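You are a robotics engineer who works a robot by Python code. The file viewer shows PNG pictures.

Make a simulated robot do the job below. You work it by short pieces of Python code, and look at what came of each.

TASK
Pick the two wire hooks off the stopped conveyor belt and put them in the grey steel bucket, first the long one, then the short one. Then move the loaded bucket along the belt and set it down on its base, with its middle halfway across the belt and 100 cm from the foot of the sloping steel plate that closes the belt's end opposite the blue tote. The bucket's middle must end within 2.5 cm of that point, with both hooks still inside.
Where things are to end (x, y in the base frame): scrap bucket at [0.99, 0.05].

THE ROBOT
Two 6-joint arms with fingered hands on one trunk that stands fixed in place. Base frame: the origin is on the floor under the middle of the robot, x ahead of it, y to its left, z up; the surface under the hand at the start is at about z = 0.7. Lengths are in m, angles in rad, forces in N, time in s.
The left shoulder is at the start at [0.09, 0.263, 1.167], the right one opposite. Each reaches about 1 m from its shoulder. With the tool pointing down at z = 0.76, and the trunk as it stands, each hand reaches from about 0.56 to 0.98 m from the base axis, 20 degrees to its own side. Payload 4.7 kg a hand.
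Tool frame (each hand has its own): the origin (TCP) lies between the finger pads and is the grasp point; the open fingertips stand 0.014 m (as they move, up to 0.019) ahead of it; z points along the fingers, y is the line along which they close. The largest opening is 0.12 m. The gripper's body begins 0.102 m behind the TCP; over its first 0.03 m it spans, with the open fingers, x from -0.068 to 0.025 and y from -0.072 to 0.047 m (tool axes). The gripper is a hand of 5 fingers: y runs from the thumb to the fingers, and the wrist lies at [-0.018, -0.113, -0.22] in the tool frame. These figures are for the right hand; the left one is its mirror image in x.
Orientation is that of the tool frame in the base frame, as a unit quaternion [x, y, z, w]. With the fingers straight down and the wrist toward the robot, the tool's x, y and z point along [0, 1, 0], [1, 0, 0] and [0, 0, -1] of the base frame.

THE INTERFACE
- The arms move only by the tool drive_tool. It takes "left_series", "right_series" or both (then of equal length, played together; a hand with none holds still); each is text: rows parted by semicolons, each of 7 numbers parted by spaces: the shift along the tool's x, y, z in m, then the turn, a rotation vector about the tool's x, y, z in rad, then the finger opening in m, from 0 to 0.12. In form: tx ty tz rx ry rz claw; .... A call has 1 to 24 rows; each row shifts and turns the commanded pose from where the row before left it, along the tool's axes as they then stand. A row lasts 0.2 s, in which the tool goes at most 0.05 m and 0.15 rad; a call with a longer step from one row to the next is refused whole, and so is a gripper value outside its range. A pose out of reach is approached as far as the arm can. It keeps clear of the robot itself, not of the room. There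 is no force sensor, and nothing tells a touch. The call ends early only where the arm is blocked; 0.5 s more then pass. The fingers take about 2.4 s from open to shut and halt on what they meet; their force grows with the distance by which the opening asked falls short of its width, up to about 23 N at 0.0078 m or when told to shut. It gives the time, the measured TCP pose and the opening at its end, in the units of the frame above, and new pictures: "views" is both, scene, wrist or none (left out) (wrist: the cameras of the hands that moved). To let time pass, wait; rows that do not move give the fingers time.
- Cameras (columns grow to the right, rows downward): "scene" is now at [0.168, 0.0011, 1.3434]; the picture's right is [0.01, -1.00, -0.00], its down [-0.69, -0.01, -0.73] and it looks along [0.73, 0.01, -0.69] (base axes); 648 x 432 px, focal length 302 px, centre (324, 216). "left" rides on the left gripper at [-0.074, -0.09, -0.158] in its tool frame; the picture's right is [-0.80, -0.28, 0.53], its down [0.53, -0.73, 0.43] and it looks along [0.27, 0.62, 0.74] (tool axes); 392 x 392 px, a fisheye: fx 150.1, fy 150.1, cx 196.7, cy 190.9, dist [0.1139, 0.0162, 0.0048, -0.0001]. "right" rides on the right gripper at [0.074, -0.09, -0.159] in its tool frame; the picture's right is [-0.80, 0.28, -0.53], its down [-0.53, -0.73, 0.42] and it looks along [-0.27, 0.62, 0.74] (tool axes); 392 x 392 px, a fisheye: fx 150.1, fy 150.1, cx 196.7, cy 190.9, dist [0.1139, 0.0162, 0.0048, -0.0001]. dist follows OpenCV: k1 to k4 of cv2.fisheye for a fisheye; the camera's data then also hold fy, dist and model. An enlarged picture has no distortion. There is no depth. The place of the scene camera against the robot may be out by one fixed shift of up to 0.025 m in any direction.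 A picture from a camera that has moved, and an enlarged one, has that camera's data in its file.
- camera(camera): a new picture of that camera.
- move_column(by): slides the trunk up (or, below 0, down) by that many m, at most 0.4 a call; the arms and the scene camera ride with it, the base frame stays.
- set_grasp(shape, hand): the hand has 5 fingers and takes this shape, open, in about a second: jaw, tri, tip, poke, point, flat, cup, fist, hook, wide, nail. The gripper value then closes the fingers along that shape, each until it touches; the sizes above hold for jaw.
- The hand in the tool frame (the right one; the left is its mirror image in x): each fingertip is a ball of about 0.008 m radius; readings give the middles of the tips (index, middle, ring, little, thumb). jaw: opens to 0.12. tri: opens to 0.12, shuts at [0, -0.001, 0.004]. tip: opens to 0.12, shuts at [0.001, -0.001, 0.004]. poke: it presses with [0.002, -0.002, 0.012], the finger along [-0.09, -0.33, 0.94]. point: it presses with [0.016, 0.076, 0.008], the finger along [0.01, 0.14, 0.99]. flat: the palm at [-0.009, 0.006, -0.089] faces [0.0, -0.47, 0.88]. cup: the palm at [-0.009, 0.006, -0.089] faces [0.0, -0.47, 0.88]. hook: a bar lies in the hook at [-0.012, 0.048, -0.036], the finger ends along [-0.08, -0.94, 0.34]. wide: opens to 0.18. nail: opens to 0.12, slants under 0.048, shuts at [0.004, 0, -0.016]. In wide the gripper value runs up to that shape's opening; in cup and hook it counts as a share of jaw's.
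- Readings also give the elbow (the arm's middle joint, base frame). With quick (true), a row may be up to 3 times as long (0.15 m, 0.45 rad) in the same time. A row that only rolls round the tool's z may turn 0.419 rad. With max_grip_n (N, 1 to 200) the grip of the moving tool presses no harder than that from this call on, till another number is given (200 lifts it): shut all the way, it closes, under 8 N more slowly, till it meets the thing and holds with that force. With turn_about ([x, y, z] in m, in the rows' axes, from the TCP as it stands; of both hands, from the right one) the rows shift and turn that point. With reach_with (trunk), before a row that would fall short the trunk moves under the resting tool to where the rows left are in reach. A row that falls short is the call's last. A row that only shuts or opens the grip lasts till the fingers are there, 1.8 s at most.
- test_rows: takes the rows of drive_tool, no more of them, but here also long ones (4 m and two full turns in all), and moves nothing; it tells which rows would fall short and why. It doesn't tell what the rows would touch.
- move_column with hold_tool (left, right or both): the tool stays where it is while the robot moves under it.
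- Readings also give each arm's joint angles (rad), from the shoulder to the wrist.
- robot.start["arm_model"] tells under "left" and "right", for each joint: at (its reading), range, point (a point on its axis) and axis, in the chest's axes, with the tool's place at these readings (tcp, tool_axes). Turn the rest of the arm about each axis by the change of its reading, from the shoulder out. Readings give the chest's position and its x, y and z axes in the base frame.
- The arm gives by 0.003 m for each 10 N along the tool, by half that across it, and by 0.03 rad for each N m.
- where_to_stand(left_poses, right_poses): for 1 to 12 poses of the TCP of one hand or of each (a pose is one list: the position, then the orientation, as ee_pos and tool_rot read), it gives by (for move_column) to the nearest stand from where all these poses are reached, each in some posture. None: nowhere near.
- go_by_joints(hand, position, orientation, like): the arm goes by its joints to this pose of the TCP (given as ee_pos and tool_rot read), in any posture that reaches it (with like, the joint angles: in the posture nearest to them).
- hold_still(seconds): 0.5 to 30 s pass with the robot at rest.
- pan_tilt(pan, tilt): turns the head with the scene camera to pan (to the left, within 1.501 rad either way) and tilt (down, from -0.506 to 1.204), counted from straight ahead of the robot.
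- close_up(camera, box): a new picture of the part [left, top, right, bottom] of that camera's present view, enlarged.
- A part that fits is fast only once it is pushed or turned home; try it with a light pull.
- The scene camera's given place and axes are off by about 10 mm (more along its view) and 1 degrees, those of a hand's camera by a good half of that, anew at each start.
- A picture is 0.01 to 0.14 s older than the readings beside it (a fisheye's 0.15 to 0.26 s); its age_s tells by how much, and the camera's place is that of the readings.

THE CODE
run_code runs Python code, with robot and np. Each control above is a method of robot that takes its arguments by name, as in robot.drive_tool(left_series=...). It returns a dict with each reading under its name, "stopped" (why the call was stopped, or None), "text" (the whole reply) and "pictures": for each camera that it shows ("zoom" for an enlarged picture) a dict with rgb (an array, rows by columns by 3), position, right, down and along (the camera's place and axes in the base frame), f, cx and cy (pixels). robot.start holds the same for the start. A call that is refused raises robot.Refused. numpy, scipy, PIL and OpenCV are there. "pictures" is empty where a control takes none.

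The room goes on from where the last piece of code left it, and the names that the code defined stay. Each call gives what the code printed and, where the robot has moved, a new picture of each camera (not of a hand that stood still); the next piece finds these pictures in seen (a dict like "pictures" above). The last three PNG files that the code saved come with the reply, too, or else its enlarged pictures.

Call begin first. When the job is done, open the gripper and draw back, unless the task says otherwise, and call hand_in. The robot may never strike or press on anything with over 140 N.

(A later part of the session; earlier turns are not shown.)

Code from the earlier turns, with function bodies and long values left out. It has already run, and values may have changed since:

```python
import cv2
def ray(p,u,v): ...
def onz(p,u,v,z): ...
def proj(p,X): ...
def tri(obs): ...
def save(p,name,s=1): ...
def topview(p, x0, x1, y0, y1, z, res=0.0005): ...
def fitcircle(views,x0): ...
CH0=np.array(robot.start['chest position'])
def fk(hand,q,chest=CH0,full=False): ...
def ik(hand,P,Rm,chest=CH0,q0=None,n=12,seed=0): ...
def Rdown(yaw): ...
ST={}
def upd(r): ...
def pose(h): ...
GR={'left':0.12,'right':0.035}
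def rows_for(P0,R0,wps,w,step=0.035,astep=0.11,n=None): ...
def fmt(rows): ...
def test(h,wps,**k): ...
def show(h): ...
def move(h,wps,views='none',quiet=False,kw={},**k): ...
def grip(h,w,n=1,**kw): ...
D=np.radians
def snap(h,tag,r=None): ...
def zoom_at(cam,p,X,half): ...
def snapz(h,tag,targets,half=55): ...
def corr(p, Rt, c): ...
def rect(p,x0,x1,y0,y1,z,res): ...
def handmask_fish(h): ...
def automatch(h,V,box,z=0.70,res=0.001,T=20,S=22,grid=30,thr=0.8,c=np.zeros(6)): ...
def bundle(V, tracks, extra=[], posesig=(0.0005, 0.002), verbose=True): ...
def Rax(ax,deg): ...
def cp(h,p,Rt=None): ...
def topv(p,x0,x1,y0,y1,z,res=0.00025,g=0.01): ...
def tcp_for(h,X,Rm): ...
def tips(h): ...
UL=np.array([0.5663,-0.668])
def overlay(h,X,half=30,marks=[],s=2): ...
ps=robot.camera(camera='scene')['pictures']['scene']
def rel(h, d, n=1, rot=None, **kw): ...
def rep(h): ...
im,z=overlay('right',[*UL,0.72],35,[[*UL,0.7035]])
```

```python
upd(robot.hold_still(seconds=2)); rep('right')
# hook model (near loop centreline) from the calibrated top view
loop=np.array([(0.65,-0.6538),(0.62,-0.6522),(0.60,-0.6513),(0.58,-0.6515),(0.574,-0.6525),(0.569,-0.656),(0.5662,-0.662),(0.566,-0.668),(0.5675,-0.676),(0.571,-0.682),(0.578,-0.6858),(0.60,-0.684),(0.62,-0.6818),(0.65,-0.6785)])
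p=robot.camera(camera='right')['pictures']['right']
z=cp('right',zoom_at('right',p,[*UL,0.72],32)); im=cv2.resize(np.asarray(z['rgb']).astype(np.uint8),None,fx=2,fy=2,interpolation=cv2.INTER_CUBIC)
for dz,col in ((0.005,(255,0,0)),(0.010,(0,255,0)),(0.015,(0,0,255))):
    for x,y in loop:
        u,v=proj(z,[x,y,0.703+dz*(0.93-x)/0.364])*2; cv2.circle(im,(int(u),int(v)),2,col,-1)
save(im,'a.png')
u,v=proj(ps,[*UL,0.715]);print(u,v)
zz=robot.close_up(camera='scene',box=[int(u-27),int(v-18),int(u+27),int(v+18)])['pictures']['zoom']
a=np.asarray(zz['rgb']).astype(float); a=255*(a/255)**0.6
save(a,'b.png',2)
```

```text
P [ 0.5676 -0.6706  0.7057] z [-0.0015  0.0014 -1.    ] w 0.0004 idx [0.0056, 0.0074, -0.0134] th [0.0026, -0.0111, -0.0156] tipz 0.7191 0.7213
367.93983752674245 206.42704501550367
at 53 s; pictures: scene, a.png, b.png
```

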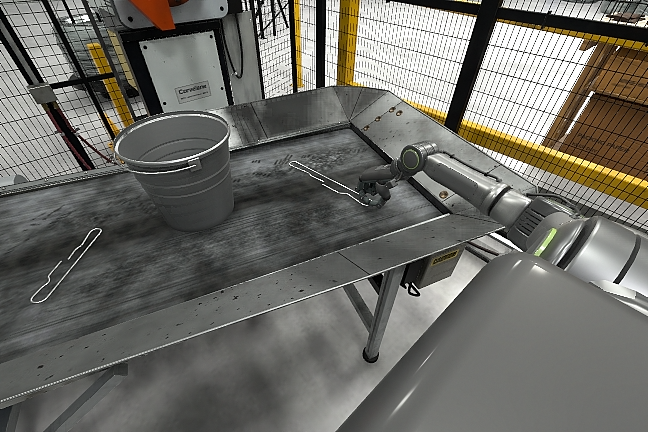

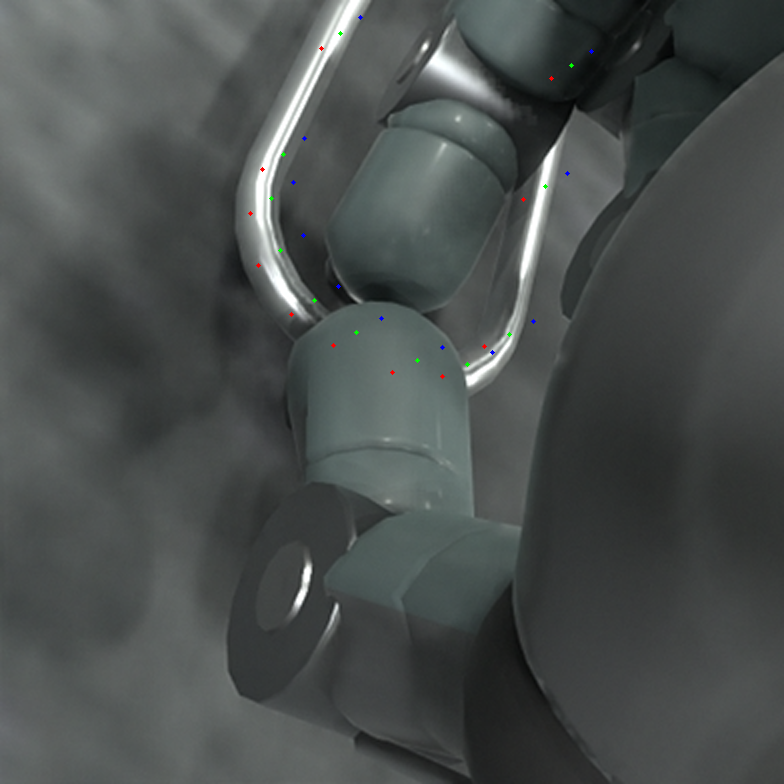

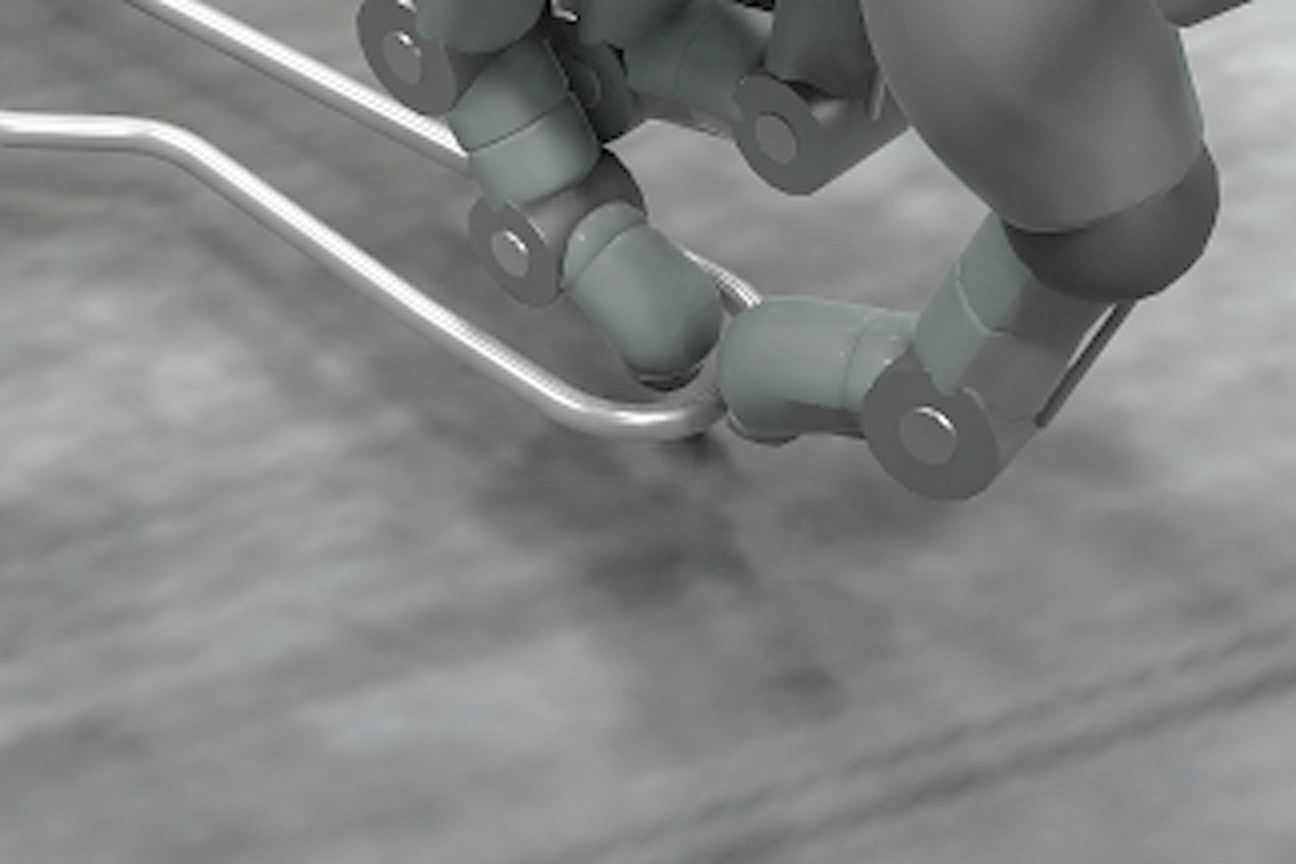

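```python
def look(h,X,half=32,sh=18,gam=0.7,name='a.png'):
    im,z=overlay(h,X,half,[],s=2)
    p=robot.camera(camera='scene')['pictures']['scene']
    zz=zoom_at('scene',p,X,sh)
    a=np.asarray(zz['rgb']).astype(float); a=(255*(a/255)**gam).astype(np.uint8)
    a=cv2.resize(a,(int(648*784/432),784),interpolation=cv2.INTER_CUBIC)
    im=(255*(im/255.)**gam).astype(np.uint8)
    out=np.hstack([im,a[:,150:-150]]); save(out,name); return z,zz
rel('right',[0,0,-0.016],n=4); rep('right')
rel('right',[0,0,-0.001]); rep('right')
look('right',[*UL,0.715],name='a.png')
grip('right',0.0,n=5,max_grip_n=23); rep('right')
upd(robot.hold_still(seconds=1)); rep('right')
look('right',[*UL,0.715],name='b.png')
```

```text
P [ 0.568  -0.6712  0.6951] z [ 0.0028  0.0001 -1.    ] w 0.0014 idx [0.0054, 0.0075, -0.0153] th [0.0026, -0.0111, -0.0156] tipz 0.7104 0.7107
P [ 0.5681 -0.6712  0.6948] z [ 0.0028  0.0001 -1.    ] w 0.0014 idx [0.0054, 0.0075, -0.0153] th [0.0035, -0.0122, -0.0168] tipz 0.7101 0.7116
width 0.0015 tips [0.0054, 0.0075, -0.0153] [0.003, -0.0115, -0.0166] None
P [ 0.567  -0.6713  0.6941] z [ 0.0028  0.0001 -1.    ] w 0.0015 idx [0.0054, 0.0075, -0.0153] th [0.003, -0.0115, -0.0166] tipz 0.7094 0.7107
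P [ 0.567  -0.6713  0.6941] z [ 0.0028  0.0001 -1.    ] w 0.0015 idx [0.0054, 0.0075, -0.0153] th [0.003, -0.0115, -0.0166] tipz 0.7094 0.7107
at 56 s; pictures: scene, right, a.png, b.png
```

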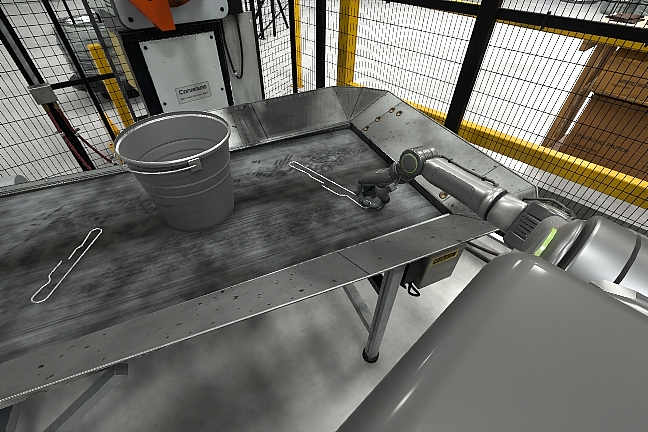

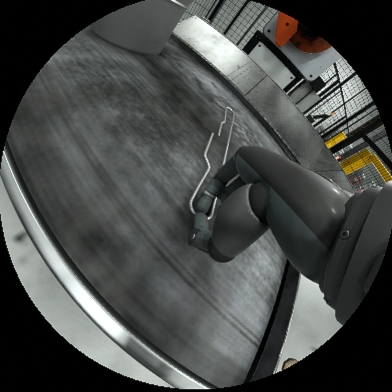

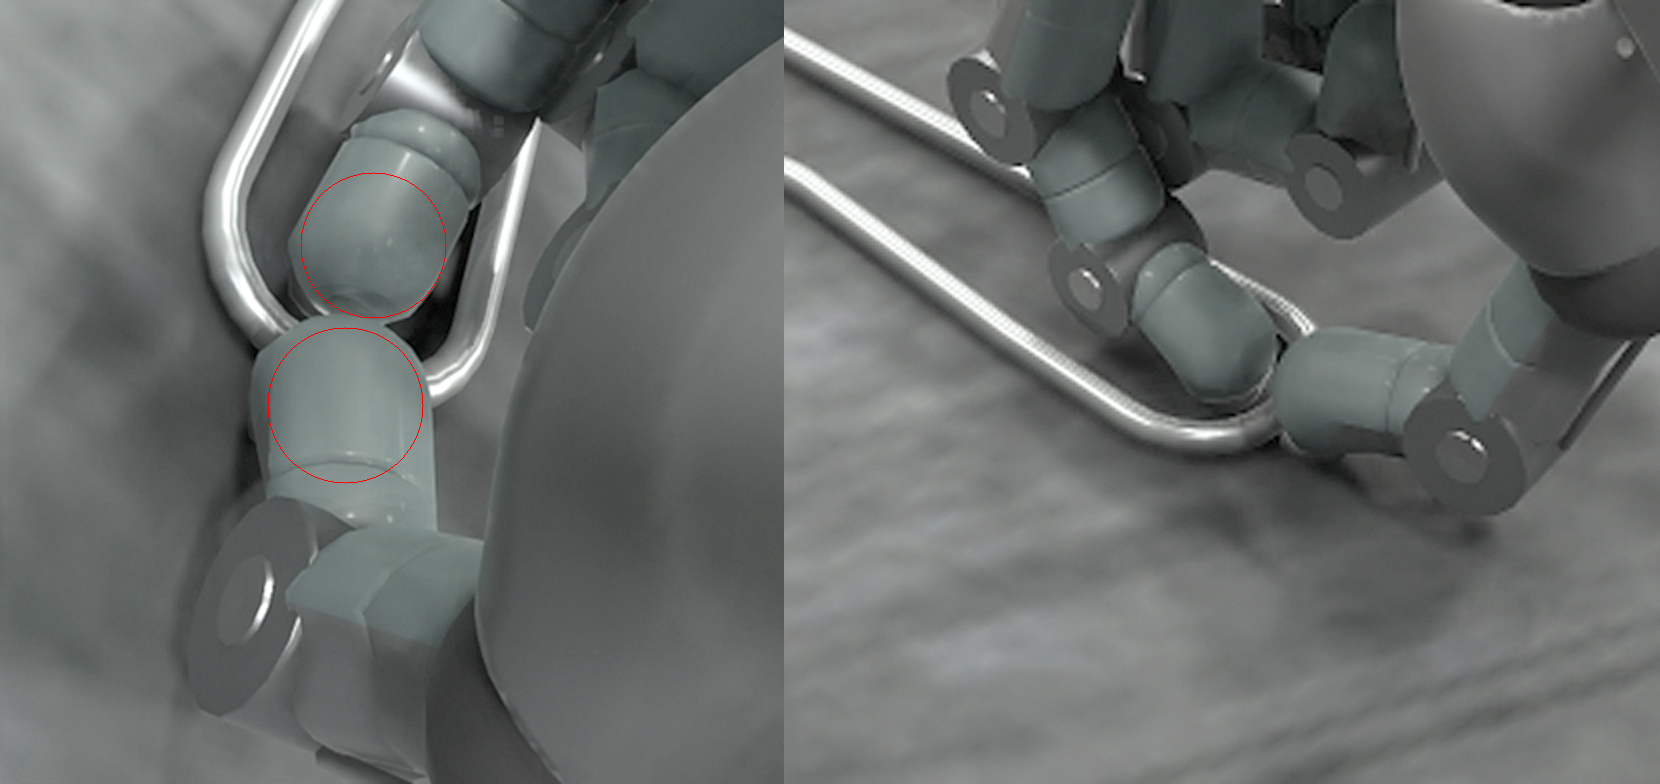

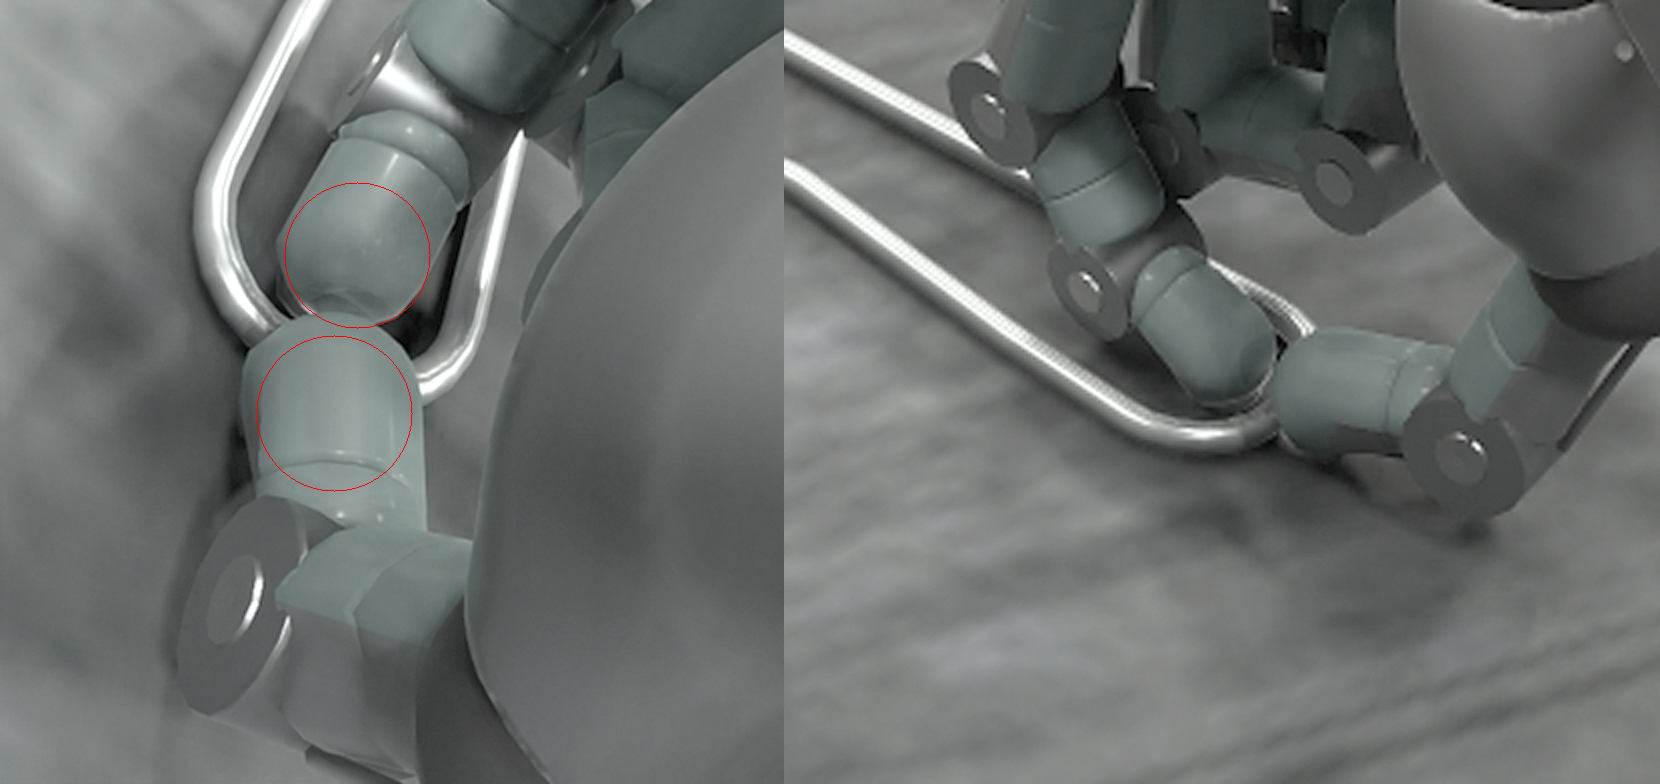

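```python
grip('right',0.02,n=2,max_grip_n=5)
rel('right',[0,0,0.06],n=4); rep('right')
# find a left-hand pose with tool x along the scene view
cam=np.array([0.168,0.001,1.343])
for X in ([0.5,0.12,1.25],[0.5,0.2,1.15]):
    X=np.array(X);d=(X-cam);d/=np.linalg.norm(d)
    for sgn in (1,-1):
        x=sgn*d
        z0=np.array([0,0,-1.]);z0=z0-x*(z0@x);z0/=np.linalg.norm(z0)
        for ang in (-90,-45,0,45,90):
            z=Rax(d,ang)@z0;y=np.cross(z,x);Rm=np.c_[x,y,z]
            s=ik('left',X,Rm,n=1)
            if s[0][1]<0.003: print(X,sgn,ang,'z',z,'y',y,s[0][0])
```

```text
width 0.0245 tips [0.0041, 0.019, -0.0172] [0.0029, -0.02, -0.0173] None
P [ 0.5677 -0.6703  0.7495] z [-0.0015  0.0014 -1.    ] w 0.0213 idx [0.004, 0.0191, -0.0154] th [0.0028, -0.0213, -0.017] tipz 0.7649 0.7665
[0.5  0.12 1.25] 1 -90 z [ 0.3374 -0.9414 -0.    ] y [0.24   0.086  0.9669] [ 0.5135  0.5394  0.      2.4197  1.1251 -0.4264  0.4256]
[0.5  0.12 1.25] 1 -45 z [ 0.0689 -0.7265 -0.6837] y [ 0.4083 -0.6048  0.6837] [ 0.9372  0.8311  0.      2.2026  1.6841 -1.1094  0.3814]
[0.5  0.2  1.15] 1 -90 z [ 0.5141 -0.8577  0.    ] y [0.3827 0.2294 0.8949] [ 0.1448  0.6487  0.      2.4687  0.7421 -0.2152  0.7784]
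[0.5  0.2  1.15] 1 -45 z [ 0.0929 -0.7687 -0.6328] y [ 0.6342 -0.4443  0.6328] [ 0.5057  1.1029  0.      2.2908  1.74   -0.7616  0.3579]
[0.5  0.2  1.15] 1 0 z [-0.3827 -0.2294 -0.8949] y [ 0.5141 -0.8577  0.    ] [ 1.0322  0.7155  0.      1.9199  1.8506 -1.9158  0.4661]
at 59 s; pictures: scene, right
```

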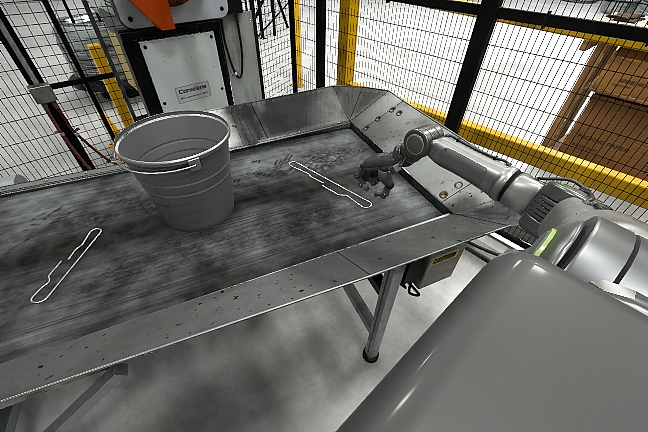

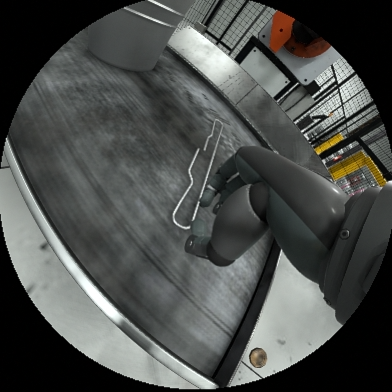

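```python
X=np.array([0.5,0.12,1.25]);d=(X-cam);d/=np.linalg.norm(d)
x=d;z0=np.array([0,0,-1.]);z0=z0-x*(z0@x);z0/=np.linalg.norm(z0)
z=Rax(d,-45)@z0;y=np.cross(z,x);Rm=np.c_[x,y,z]
upd(robot.set_grasp(shape='nail',hand='left'));GR['left']=0.046
test('left',[(X,Rm)])
r=move('left',[(X,Rm)])
upd(robot.pan_tilt(pan=0.34,tilt=0.26))
outs=[]
for w in (0.046,0.03,0.012,0.003):
    grip('left',w,n=2)
    p=robot.camera(camera='scene')['pictures']['scene']
    C=tips('left')[[0,4]].mean(0)
    zz=zoom_at('scene',p,C,48)
    a=np.asarray(zz['rgb']).astype(float); a=(255*(a/255)**0.6).astype(np.uint8)
    # rotate so that tool z points down
    d2=proj(zz,C+0.01*pose('left')[1][:,2])-proj(zz,C); ang=np.degrees(np.arctan2(d2[0],d2[1]))
    M=cv2.getRotationMatrix2D((324,216),-ang,1.3); a=cv2.warpAffine(a,M,(648,432),flags=cv2.INTER_CUBIC)
    outs.append(a)
print(zz['f']*1.3/np.linalg.norm(C-zz['position'])/1000,'px/mm')
save(np.vstack([np.hstack(outs[:2]),np.hstack(outs[2:])]),'a.png')
```

```text
every row is in reach
left fingertips at the last pose, as now bent (base frame): [[0.525, 0.079, 1.289], [0.503, 0.163, 1.278], [0.518, 0.18, 1.277], [0.528, 0.191, 1.276], [0.471, 0.161, 1.201]]
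left P [0.4989 0.1206 1.249 ] y [ 0.4101 -0.6025  0.6847] z [ 0.0723 -0.7269 -0.683 ] w 0.0456 q [0.932, 0.852, 0.0, 2.222, 1.688, -1.091, 0.394] chest z 1.1548 t 63.6
  err [-0.0011  0.0006 -0.001 ] [-0.001  -0.0008  0.0039]
width 0.0456 tips [-0.0012, 0.0318, -0.015] [-0.002, -0.0319, -0.0161] None
width 0.0297 tips [-0.0035, 0.0236, -0.0149] [-0.0021, -0.0246, -0.0162] None
width 0.0131 tips [-0.0033, 0.0138, -0.0151] [-0.0036, -0.0177, -0.0173] None
width 0.0023 tips [-0.005, 0.0096, -0.0143] [-0.0033, -0.0106, -0.0171] None
4.958119367802132 px/mm
at 71 s; pictures: scene, left, a.png
```

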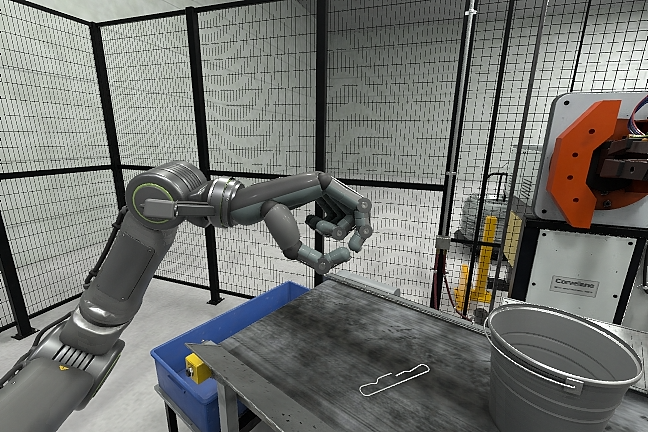

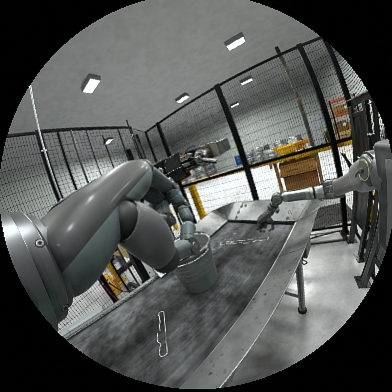

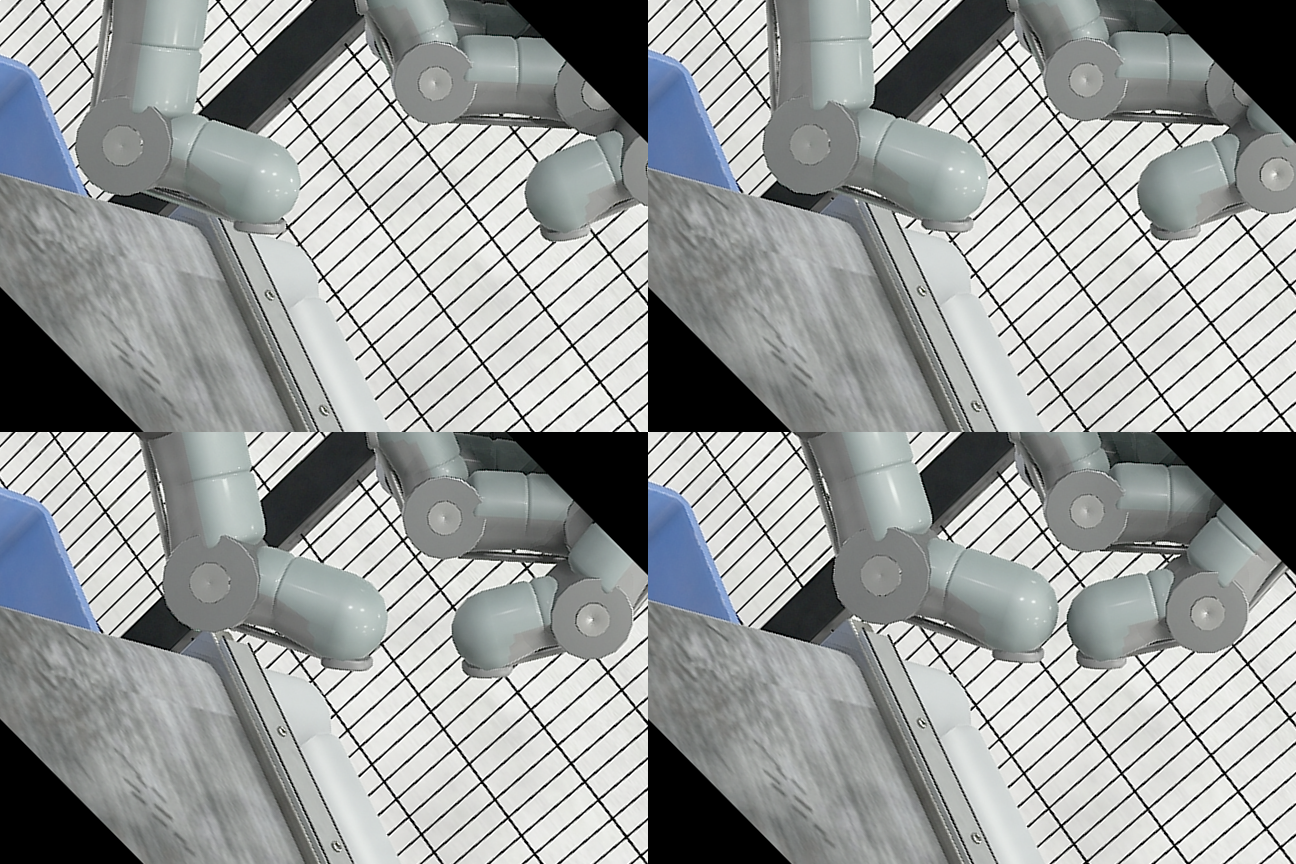

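```python
GR['left']=0.04
test('left',[([0.62,0.40,1.08],Rdown(0))])
r=move('left',[([0.62,0.40,1.08],Rdown(0))])
upd(robot.pan_tilt(pan=-0.5,tilt=0.65))
BV=[]
B0=np.array([0.9086,-0.263,0.965])
for P,Rm in [([0.62,-0.60,0.90],Rax([0,1,0],-30)@Rdown(D(20))),([0.68,-0.55,1.10],Rax([0,1,0],-25)@Rdown(D(20))),([0.84,-0.40,1.10],Rax([0,1,0],-10)@Rdown(D(0)))]:
    test('right',[(P,Rm)])
    r=move('right',[(P,Rm)])
    if r['stopped']: break
    upd(robot.hold_still(seconds=0.5))
    p=robot.camera(camera='right')['pictures']['right']
    dist=np.linalg.norm(p['position']-B0)
    zz=zoom_at('right',p,B0-[0,0,0.06],int(150*0.24/dist))
    BV.append(dict(p=cp('right',p),z=cp('right',zz)))
save(np.hstack([v['z']['rgb'] for v in BV]),'a.png',1.5)
```

```text
every row is in reach
left fingertips at the last pose, as now bent (base frame): [[0.632, 0.394, 1.097], [0.618, 0.409, 1.138], [0.613, 0.428, 1.148], [0.612, 0.442, 1.156], [0.611, 0.396, 1.099]]
left P [0.6214 0.4006 1.0826] y [ 1.     -0.0028  0.    ] z [ 0.  0. -1.] w 0.0389 q [0.853, 0.937, 0.0, 2.011, 0.995, -2.012, 0.597] chest z 1.1548 t 74.3
  err [0.0014 0.0006 0.0026] [ 0.      0.     -0.0028]
every row is in reach
right fingertips at the last pose, as now bent (base frame): [[0.627, -0.59, 0.921], [0.592, -0.611, 0.948], [0.589, -0.631, 0.958], [0.588, -0.644, 0.966], [0.594, -0.604, 0.904]]
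right P [ 0.6189 -0.6008  0.8991] y [0.8152 0.3432 0.4665] z [ 0.4969 -0.0009 -0.8678] w 0.0213 q [-0.04, 1.321, 0.0, 1.763, 1.436, -0.435, -0.318] chest z 1.1548 t 77.8
  err [-0.0011 -0.0008 -0.0009] [-0.0014  0.0035  0.0006]
every row is in reach
right fingertips at the last pose, as now bent (base frame): [[0.689, -0.539, 1.121], [0.656, -0.56, 1.151], [0.655, -0.58, 1.162], [0.654, -0.593, 1.169], [0.655, -0.553, 1.108]]
right P [ 0.6812 -0.5496  1.1011] y [0.8472 0.3431 0.4055] z [ 0.4306  0.0036 -0.9026] w 0.0213 q [0.497, 1.36, 0.0, 1.737, 1.372, -0.997, -0.056] chest z 1.1557 t 80.2
  err [0.0012 0.0004 0.0011] [ 0.0027 -0.0088  0.0026]
every row is in reach
right fingertips at the last pose, as now bent (base frame): [[0.855, -0.396, 1.117], [0.825, -0.41, 1.154], [0.82, -0.43, 1.163], [0.817, -0.443, 1.17], [0.816, -0.397, 1.113]]
right P [ 0.8401 -0.4009  1.0989] y [ 0.9851 -0.0012  0.1719] z [ 0.1719 -0.0029 -0.9851] w 0.0213 q [1.094, 0.665, 0.0, 1.365, 0.553, -1.641, 0.162] chest z 1.1554 t 83.5
  err [ 0.0001 -0.0009 -0.0011] [-0.0027  0.0018 -0.0017]
at 84 s; pictures: scene, right, left, a.png
```

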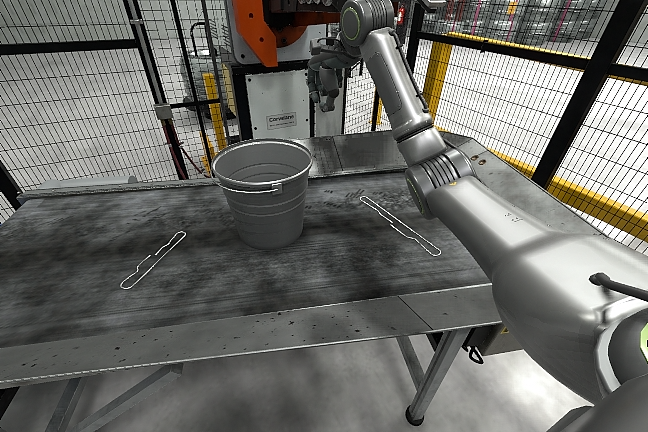

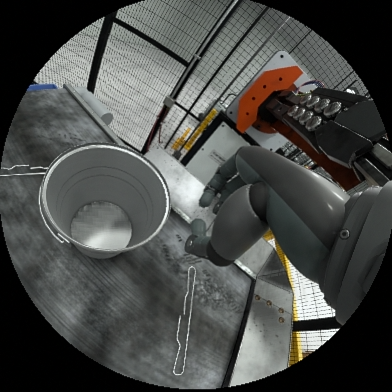

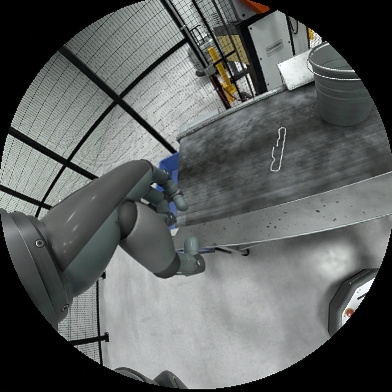

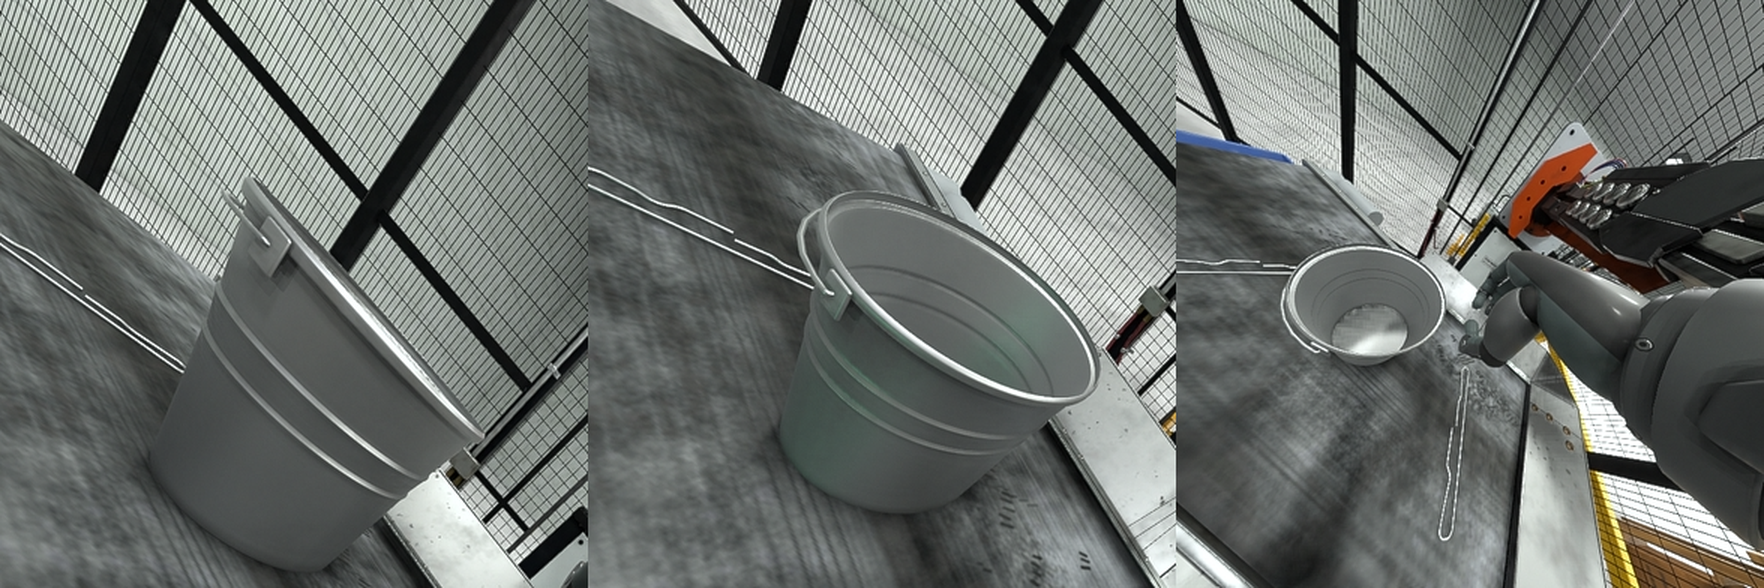

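```python
zz=robot.close_up(camera='right',box=[30,125,180,275])['pictures']['zoom']
BV[2]['z']=cp('right',zz)
def circ(c,r,n=72):
    a=np.linspace(0,2*np.pi,n); return np.c_[c[0]+r*np.cos(a),c[1]+r*np.sin(a),np.full(n,c[2])]
def draw(p,curves,s=2,pts=True):
    im=cv2.resize(np.asarray(p['rgb']).astype(np.uint8),None,fx=s,fy=s,interpolation=cv2.INTER_CUBIC)
    cols=[(255,0,0),(0,255,0),(0,128,255),(255,255,0),(255,0,255)]
    for k,C in enumerate(curves):
        for X in C:
            u,v=proj(p,X)*s
            if abs(u)<5000 and abs(v)<5000: cv2.circle(im,(int(u),int(v)),1,cols[k%5],-1)
    return im
cv=[circ([0.9086,-0.263,0.9656],0.1373),circ([0.9086,-0.263,0.701],0.10)]
save(np.hstack([draw(v['z'],cv) for v in BV[:2]]),'a.png')
save(draw(BV[2]['z'],cv,3),'b.png')
```

```text
at 84 s; pictures: a.png, b.png
```

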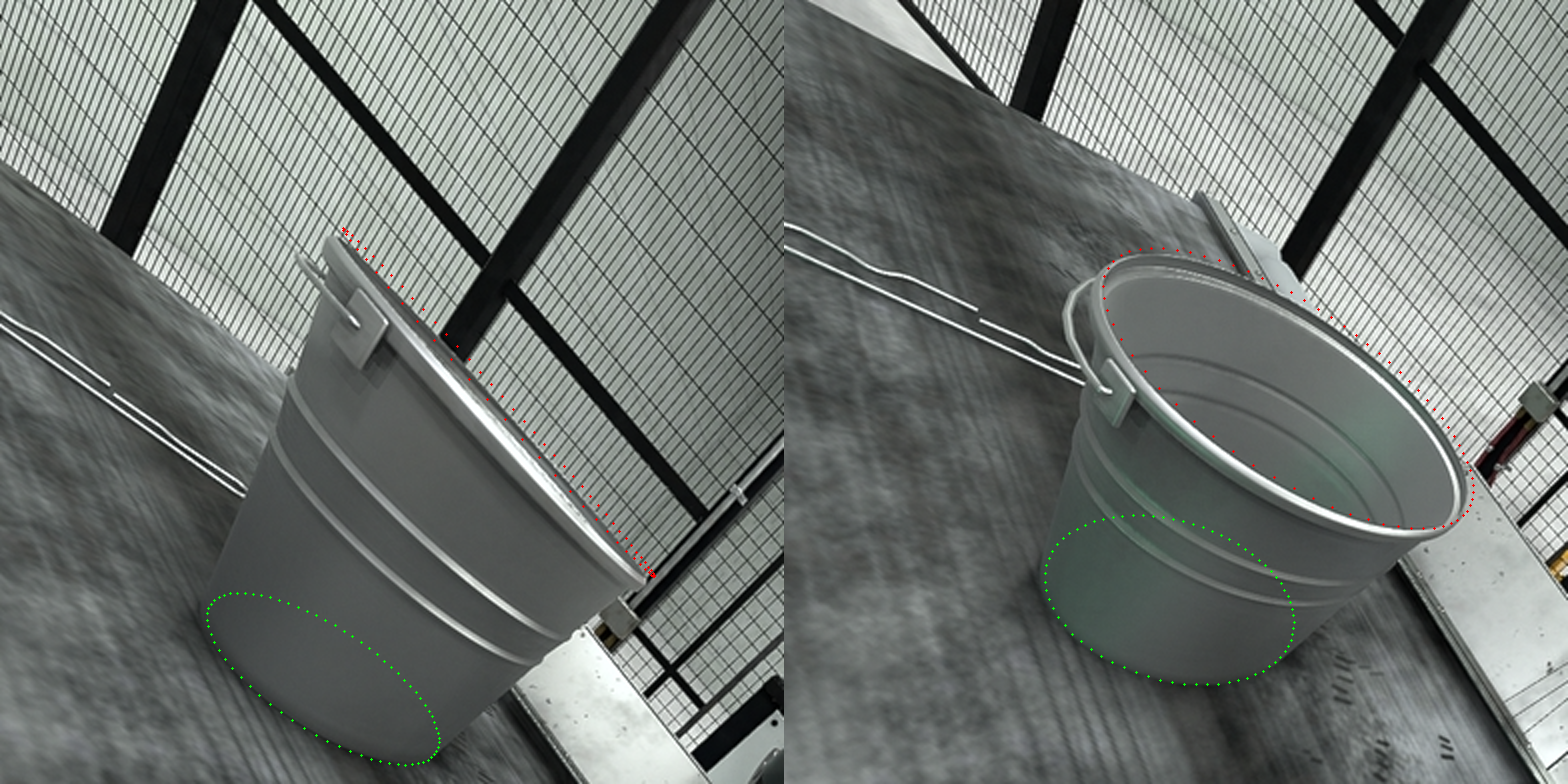

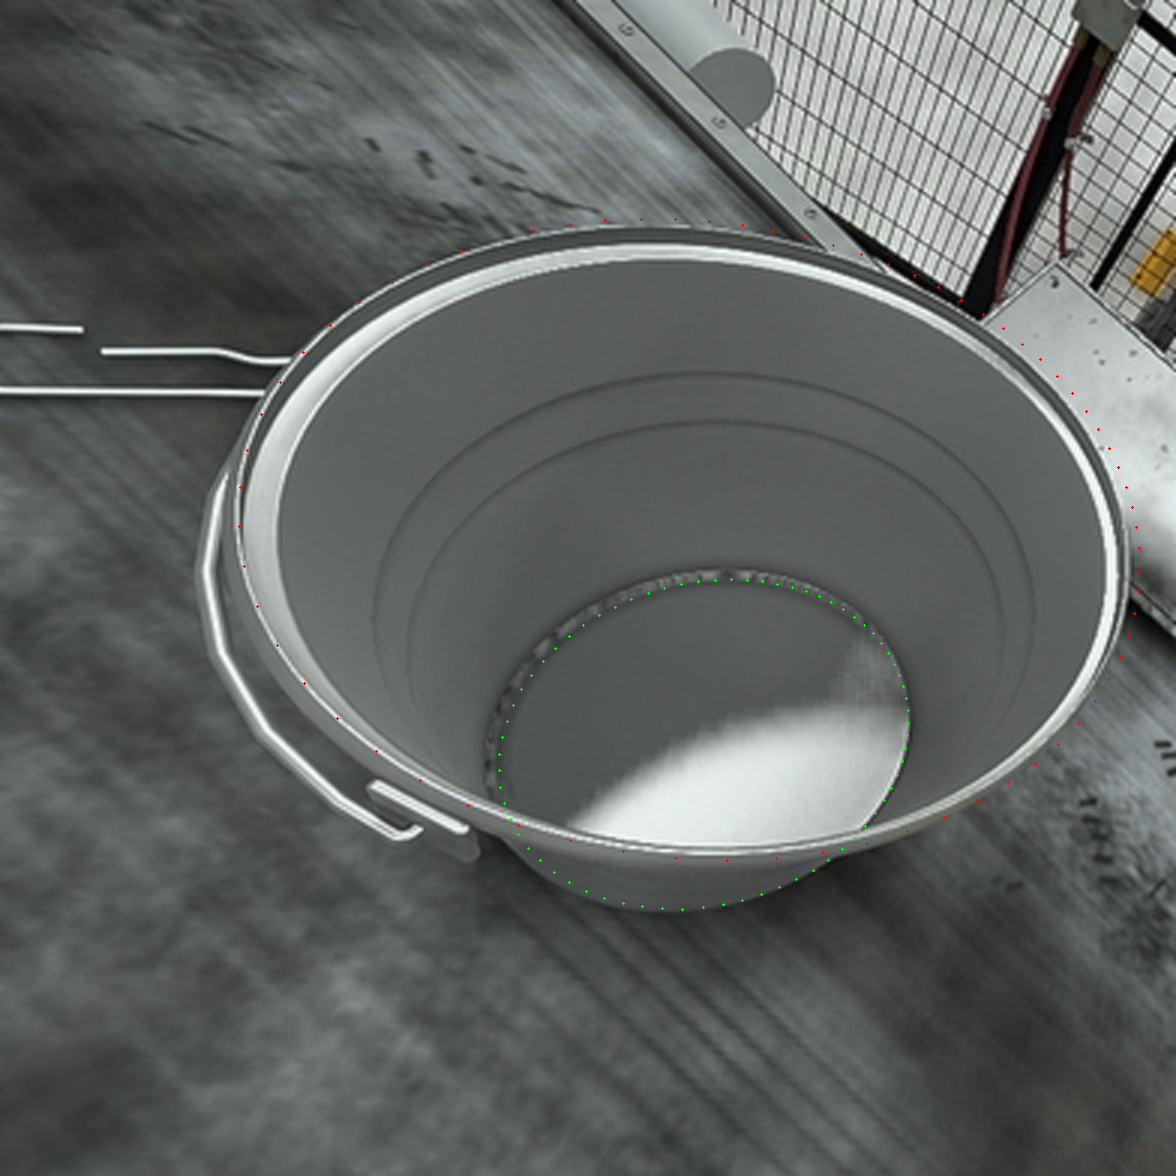

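```python
rim2=np.array([(238,500),(262,400),(330,322),(440,260),(560,232),(680,226),(800,243),(920,285),(1020,350),(1090,440),(1124,540),(1110,650),(1050,745),(950,812),(840,846),(720,853),(580,838),(470,803),(370,745),(290,665),(250,585)])/3
rim1=np.array([(1100,285),(1115,263),(1160,255),(1220,268),(1290,302),(1360,350),(1420,405),(1458,460),(1467,500),(1450,527),(1400,533),(1330,516),(1260,482),(1190,427),(1135,365),(1106,318)])/2-[392,0]
res=fitcircle([(BV[2]['z'],rim2),(BV[1]['z'],rim1)],[0.9,-0.26,0.96,0.137]);print(res)
BC=res[0]
cv=[circ(BC[:3],BC[3]),circ([*BC[:2],0.701],0.10)]
save(np.hstack([draw(v['z'],cv) for v in BV[:2]]),'a.png')
print('lug',tri([(BV[0]['z'],357/2,322/2),(BV[1]['z'],1107/2-392,391/2),(BV[2]['z'],420/3,830/3)]))
# poses: hook along tool +x, lower end in the bucket's corner
def Rhook(yaw,tilt): return Rdown(D(yaw))@Rax([0,1,0],-tilt)
print(Rhook(0,50))
for yaw in (-60,-45,-30,0,30,45,60):
    for tilt,zg,off in ((50,0.925,0.09),(60,1.25,0.07)):
        Rm=Rhook(yaw,tilt); hd=Rdown(D(yaw))[:,0]
        X=np.r_[BC[:2]-hd[:2]*off,zg]
        out=[]
        for dz in (0,0.15,0.3):
            s=ik('right',tcp_for('right',X,Rm),Rm,CH0+[0,0,dz],q0=[0.7,0.6,0,1.2,0,-1.5,0.8],n=1)
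            out.append((round(s[0][1],3),s[0][0].round(2)[[3,4,5,6]].tolist()))
        print(yaw,tilt,zg,out)
```

```text
(array([ 0.9128, -0.2586,  0.955 ,  0.1386]), np.float64(0.0055122468887779386))
lug (array([ 0.7666, -0.2465,  0.941 ]), [0.0009, 0.0008, 0.0007])
[[ 0.      1.      0.    ]
 [ 0.6428  0.     -0.766 ]
 [-0.766   0.     -0.6428]]
-60 50 0.925 [(np.float64(0.056), [0.17, -0.69, -1.83, 0.76]), (np.float64(0.08), [0.17, -0.69, -1.68, 0.91]), (np.float64(0.121), [0.17, -0.71, -1.49, 1.05])]
-60 60 1.25 [(np.float64(0.104), [0.17, -0.91, -2.0, 0.27]), (np.float64(0.086), [0.17, -0.85, -1.97, 0.45]), (np.float64(0.089), [0.17, -0.8, -1.88, 0.63])]
-45 50 0.925 [(np.float64(0.03), [0.17, -0.75, -1.65, 0.6]), (np.float64(0.055), [0.17, -0.78, -1.5, 0.76]), (np.float64(0.099), [0.17, -0.82, -1.32, 0.91])]
-45 60 1.25 [(np.float64(0.071), [0.17, -0.89, -1.82, 0.16]), (np.float64(0.054), [0.17, -0.87, -1.79, 0.33]), (np.float64(0.058), [0.17, -0.86, -1.7, 0.5])]
-30 50 0.925 [(np.float64(0.007), [0.17, -0.76, -1.46, 0.46]), (np.float64(0.033), [0.17, -0.83, -1.31, 0.62]), (np.float64(0.08), [0.17, -0.91, -1.13, 0.79])]
-30 60 1.25 [(np.float64(0.04), [0.17, -0.84, -1.64, 0.05]), (np.float64(0.023), [0.17, -0.86, -1.6, 0.21]), (np.float64(0.028), [0.17, -0.89, -1.51, 0.38])]
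0 50 0.925 [(np.float64(0.0), [0.81, -0.59, -1.27, -0.12]), (np.float64(0.0), [0.32, -0.78, -0.93, 0.25]), (np.float64(0.051), [0.17, -1.01, -0.7, 0.55])]
0 60 1.25 [(np.float64(0.0), [0.58, -0.61, -1.45, -0.38]), (np.float64(0.0), [0.82, -0.69, -1.43, -0.32]), (np.float64(0.0), [0.76, -0.79, -1.27, -0.14])]
30 50 0.925 [(np.float64(0.0), [0.91, -0.12, -0.99, -0.64]), (np.float64(0.0), [0.57, -0.28, -0.61, -0.47]), (np.float64(0.045), [0.17, -0.83, -0.23, 0.11])]
30 60 1.25 [(np.float64(0.0), [0.93, -0.13, -1.31, -0.81]), (np.float64(0.0), [1.09, -0.21, -1.21, -0.75]), (np.float64(0.0), [1.05, -0.32, -1.0, -0.66])]
45 50 0.925 [(np.float64(0.0), [0.85, 0.21, -0.87, -0.97]), (np.float64(0.0), [0.46, 0.22, -0.46, -1.04]), (np.float64(0.053), [0.17, 0.52, -0.1, -1.36])]
45 60 1.25 [(np.float64(0.0), [0.95, 0.17, -1.23, -1.02]), (np.float64(0.0), [1.11, 0.1, -1.12, -0.98]), (np.float64(0.0), [1.07, 0.03, -0.89, -0.96])]
60 50 0.925 [(np.float64(0.0), [0.7, 0.59, -0.81, -1.39]), (np.float64(0.008), [0.17, 1.02, -0.41, -1.94]), (np.float64(0.068), [0.17, 1.39, -0.27, -2.36])]
60 60 1.25 [(np.float64(0.0), [0.88, 0.49, -1.16, -1.28]), (np.float64(0.0), [1.05, 0.45, -1.05, -1.26]), (np.float64(0.0), [1.01, 0.43, -0.82, -1.33])]
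at 84 s; pictures: a.png
```

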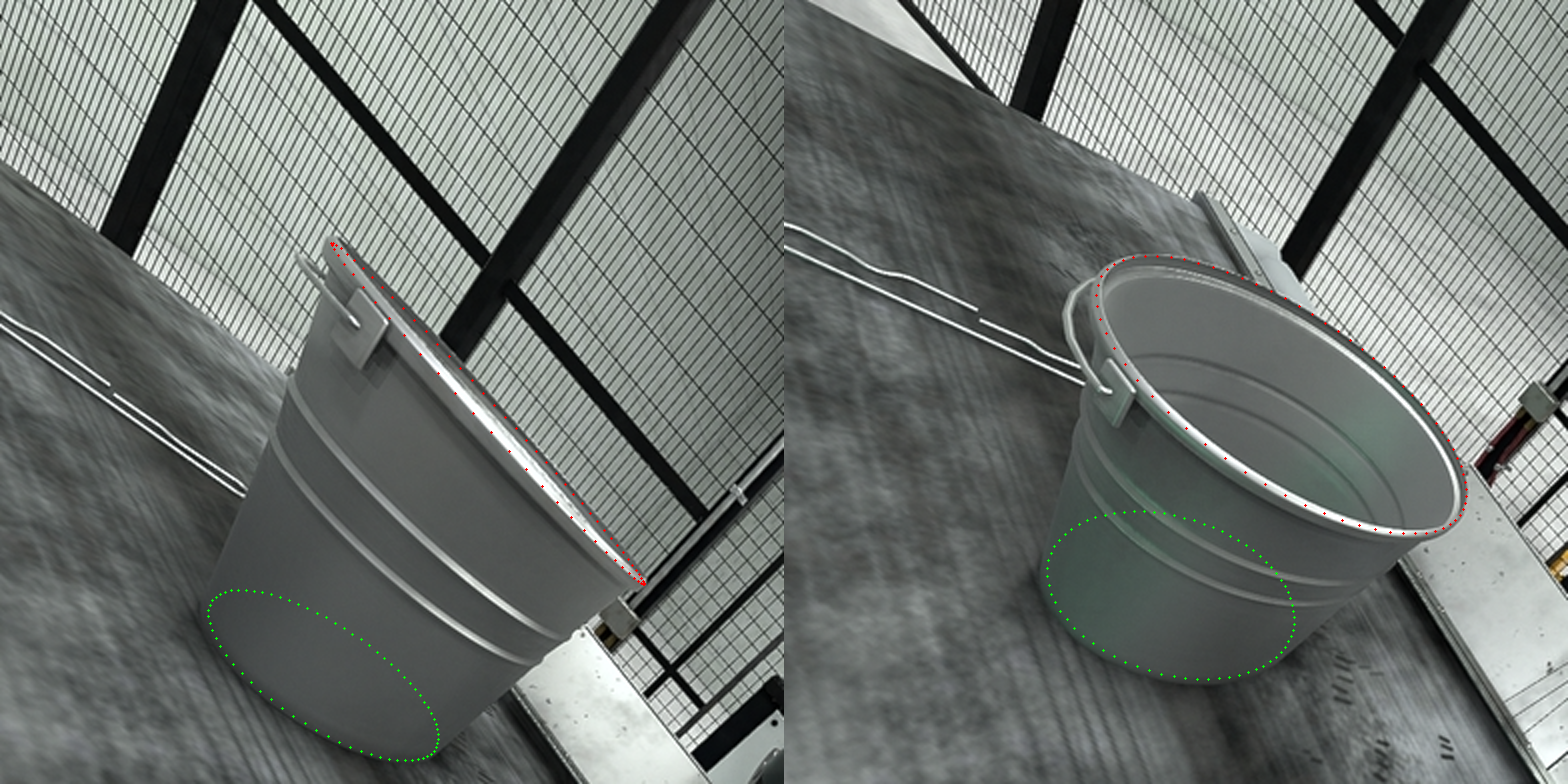

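```python
BCt=np.array([0.911,-0.259]);RIMZ=0.958
upd(robot.pan_tilt(pan=-0.75,tilt=0.75))
GR['right']=0.042
wp=[([0.72,-0.60,1.05],Rdown(D(-10))),([0.66,-0.69,0.82],Rdown(D(-60)))]
test('right',wp)
r=move('right',wp)
upd(robot.hold_still(seconds=0.5))
p=robot.camera(camera='right')['pictures']['right']
z1=cp('right',zoom_at('right',p,[0.65,-0.66,0.70],62))
save(np.hstack([topv(z1,0.55,0.77,-0.72,-0.60,0.703),cv2.resize(topv(cp('right',p),0.54,0.98,-0.78,-0.54,0.703,res=0.0005,g=0.05),(480,880))]),'a.png')
```

```text
every row is in reach
right fingertips at the last pose, as now bent (base frame): [[0.672, -0.704, 0.835], [0.648, -0.691, 0.876], [0.629, -0.698, 0.886], [0.617, -0.702, 0.893], [0.652, -0.671, 0.837]]
right P [ 0.6589 -0.6885  0.8191] y [ 0.5019 -0.8649  0.0014] z [-0.0014 -0.0025 -1.    ] w 0.0416 q [0.476, 0.901, 0.0, 1.436, 0.328, -1.595, 0.967] chest z 1.1544 t 89.5
  err [-0.0011  0.0015 -0.0009] [-0.0024  0.0014  0.0022]
at 90 s; pictures: scene, right, a.png
```

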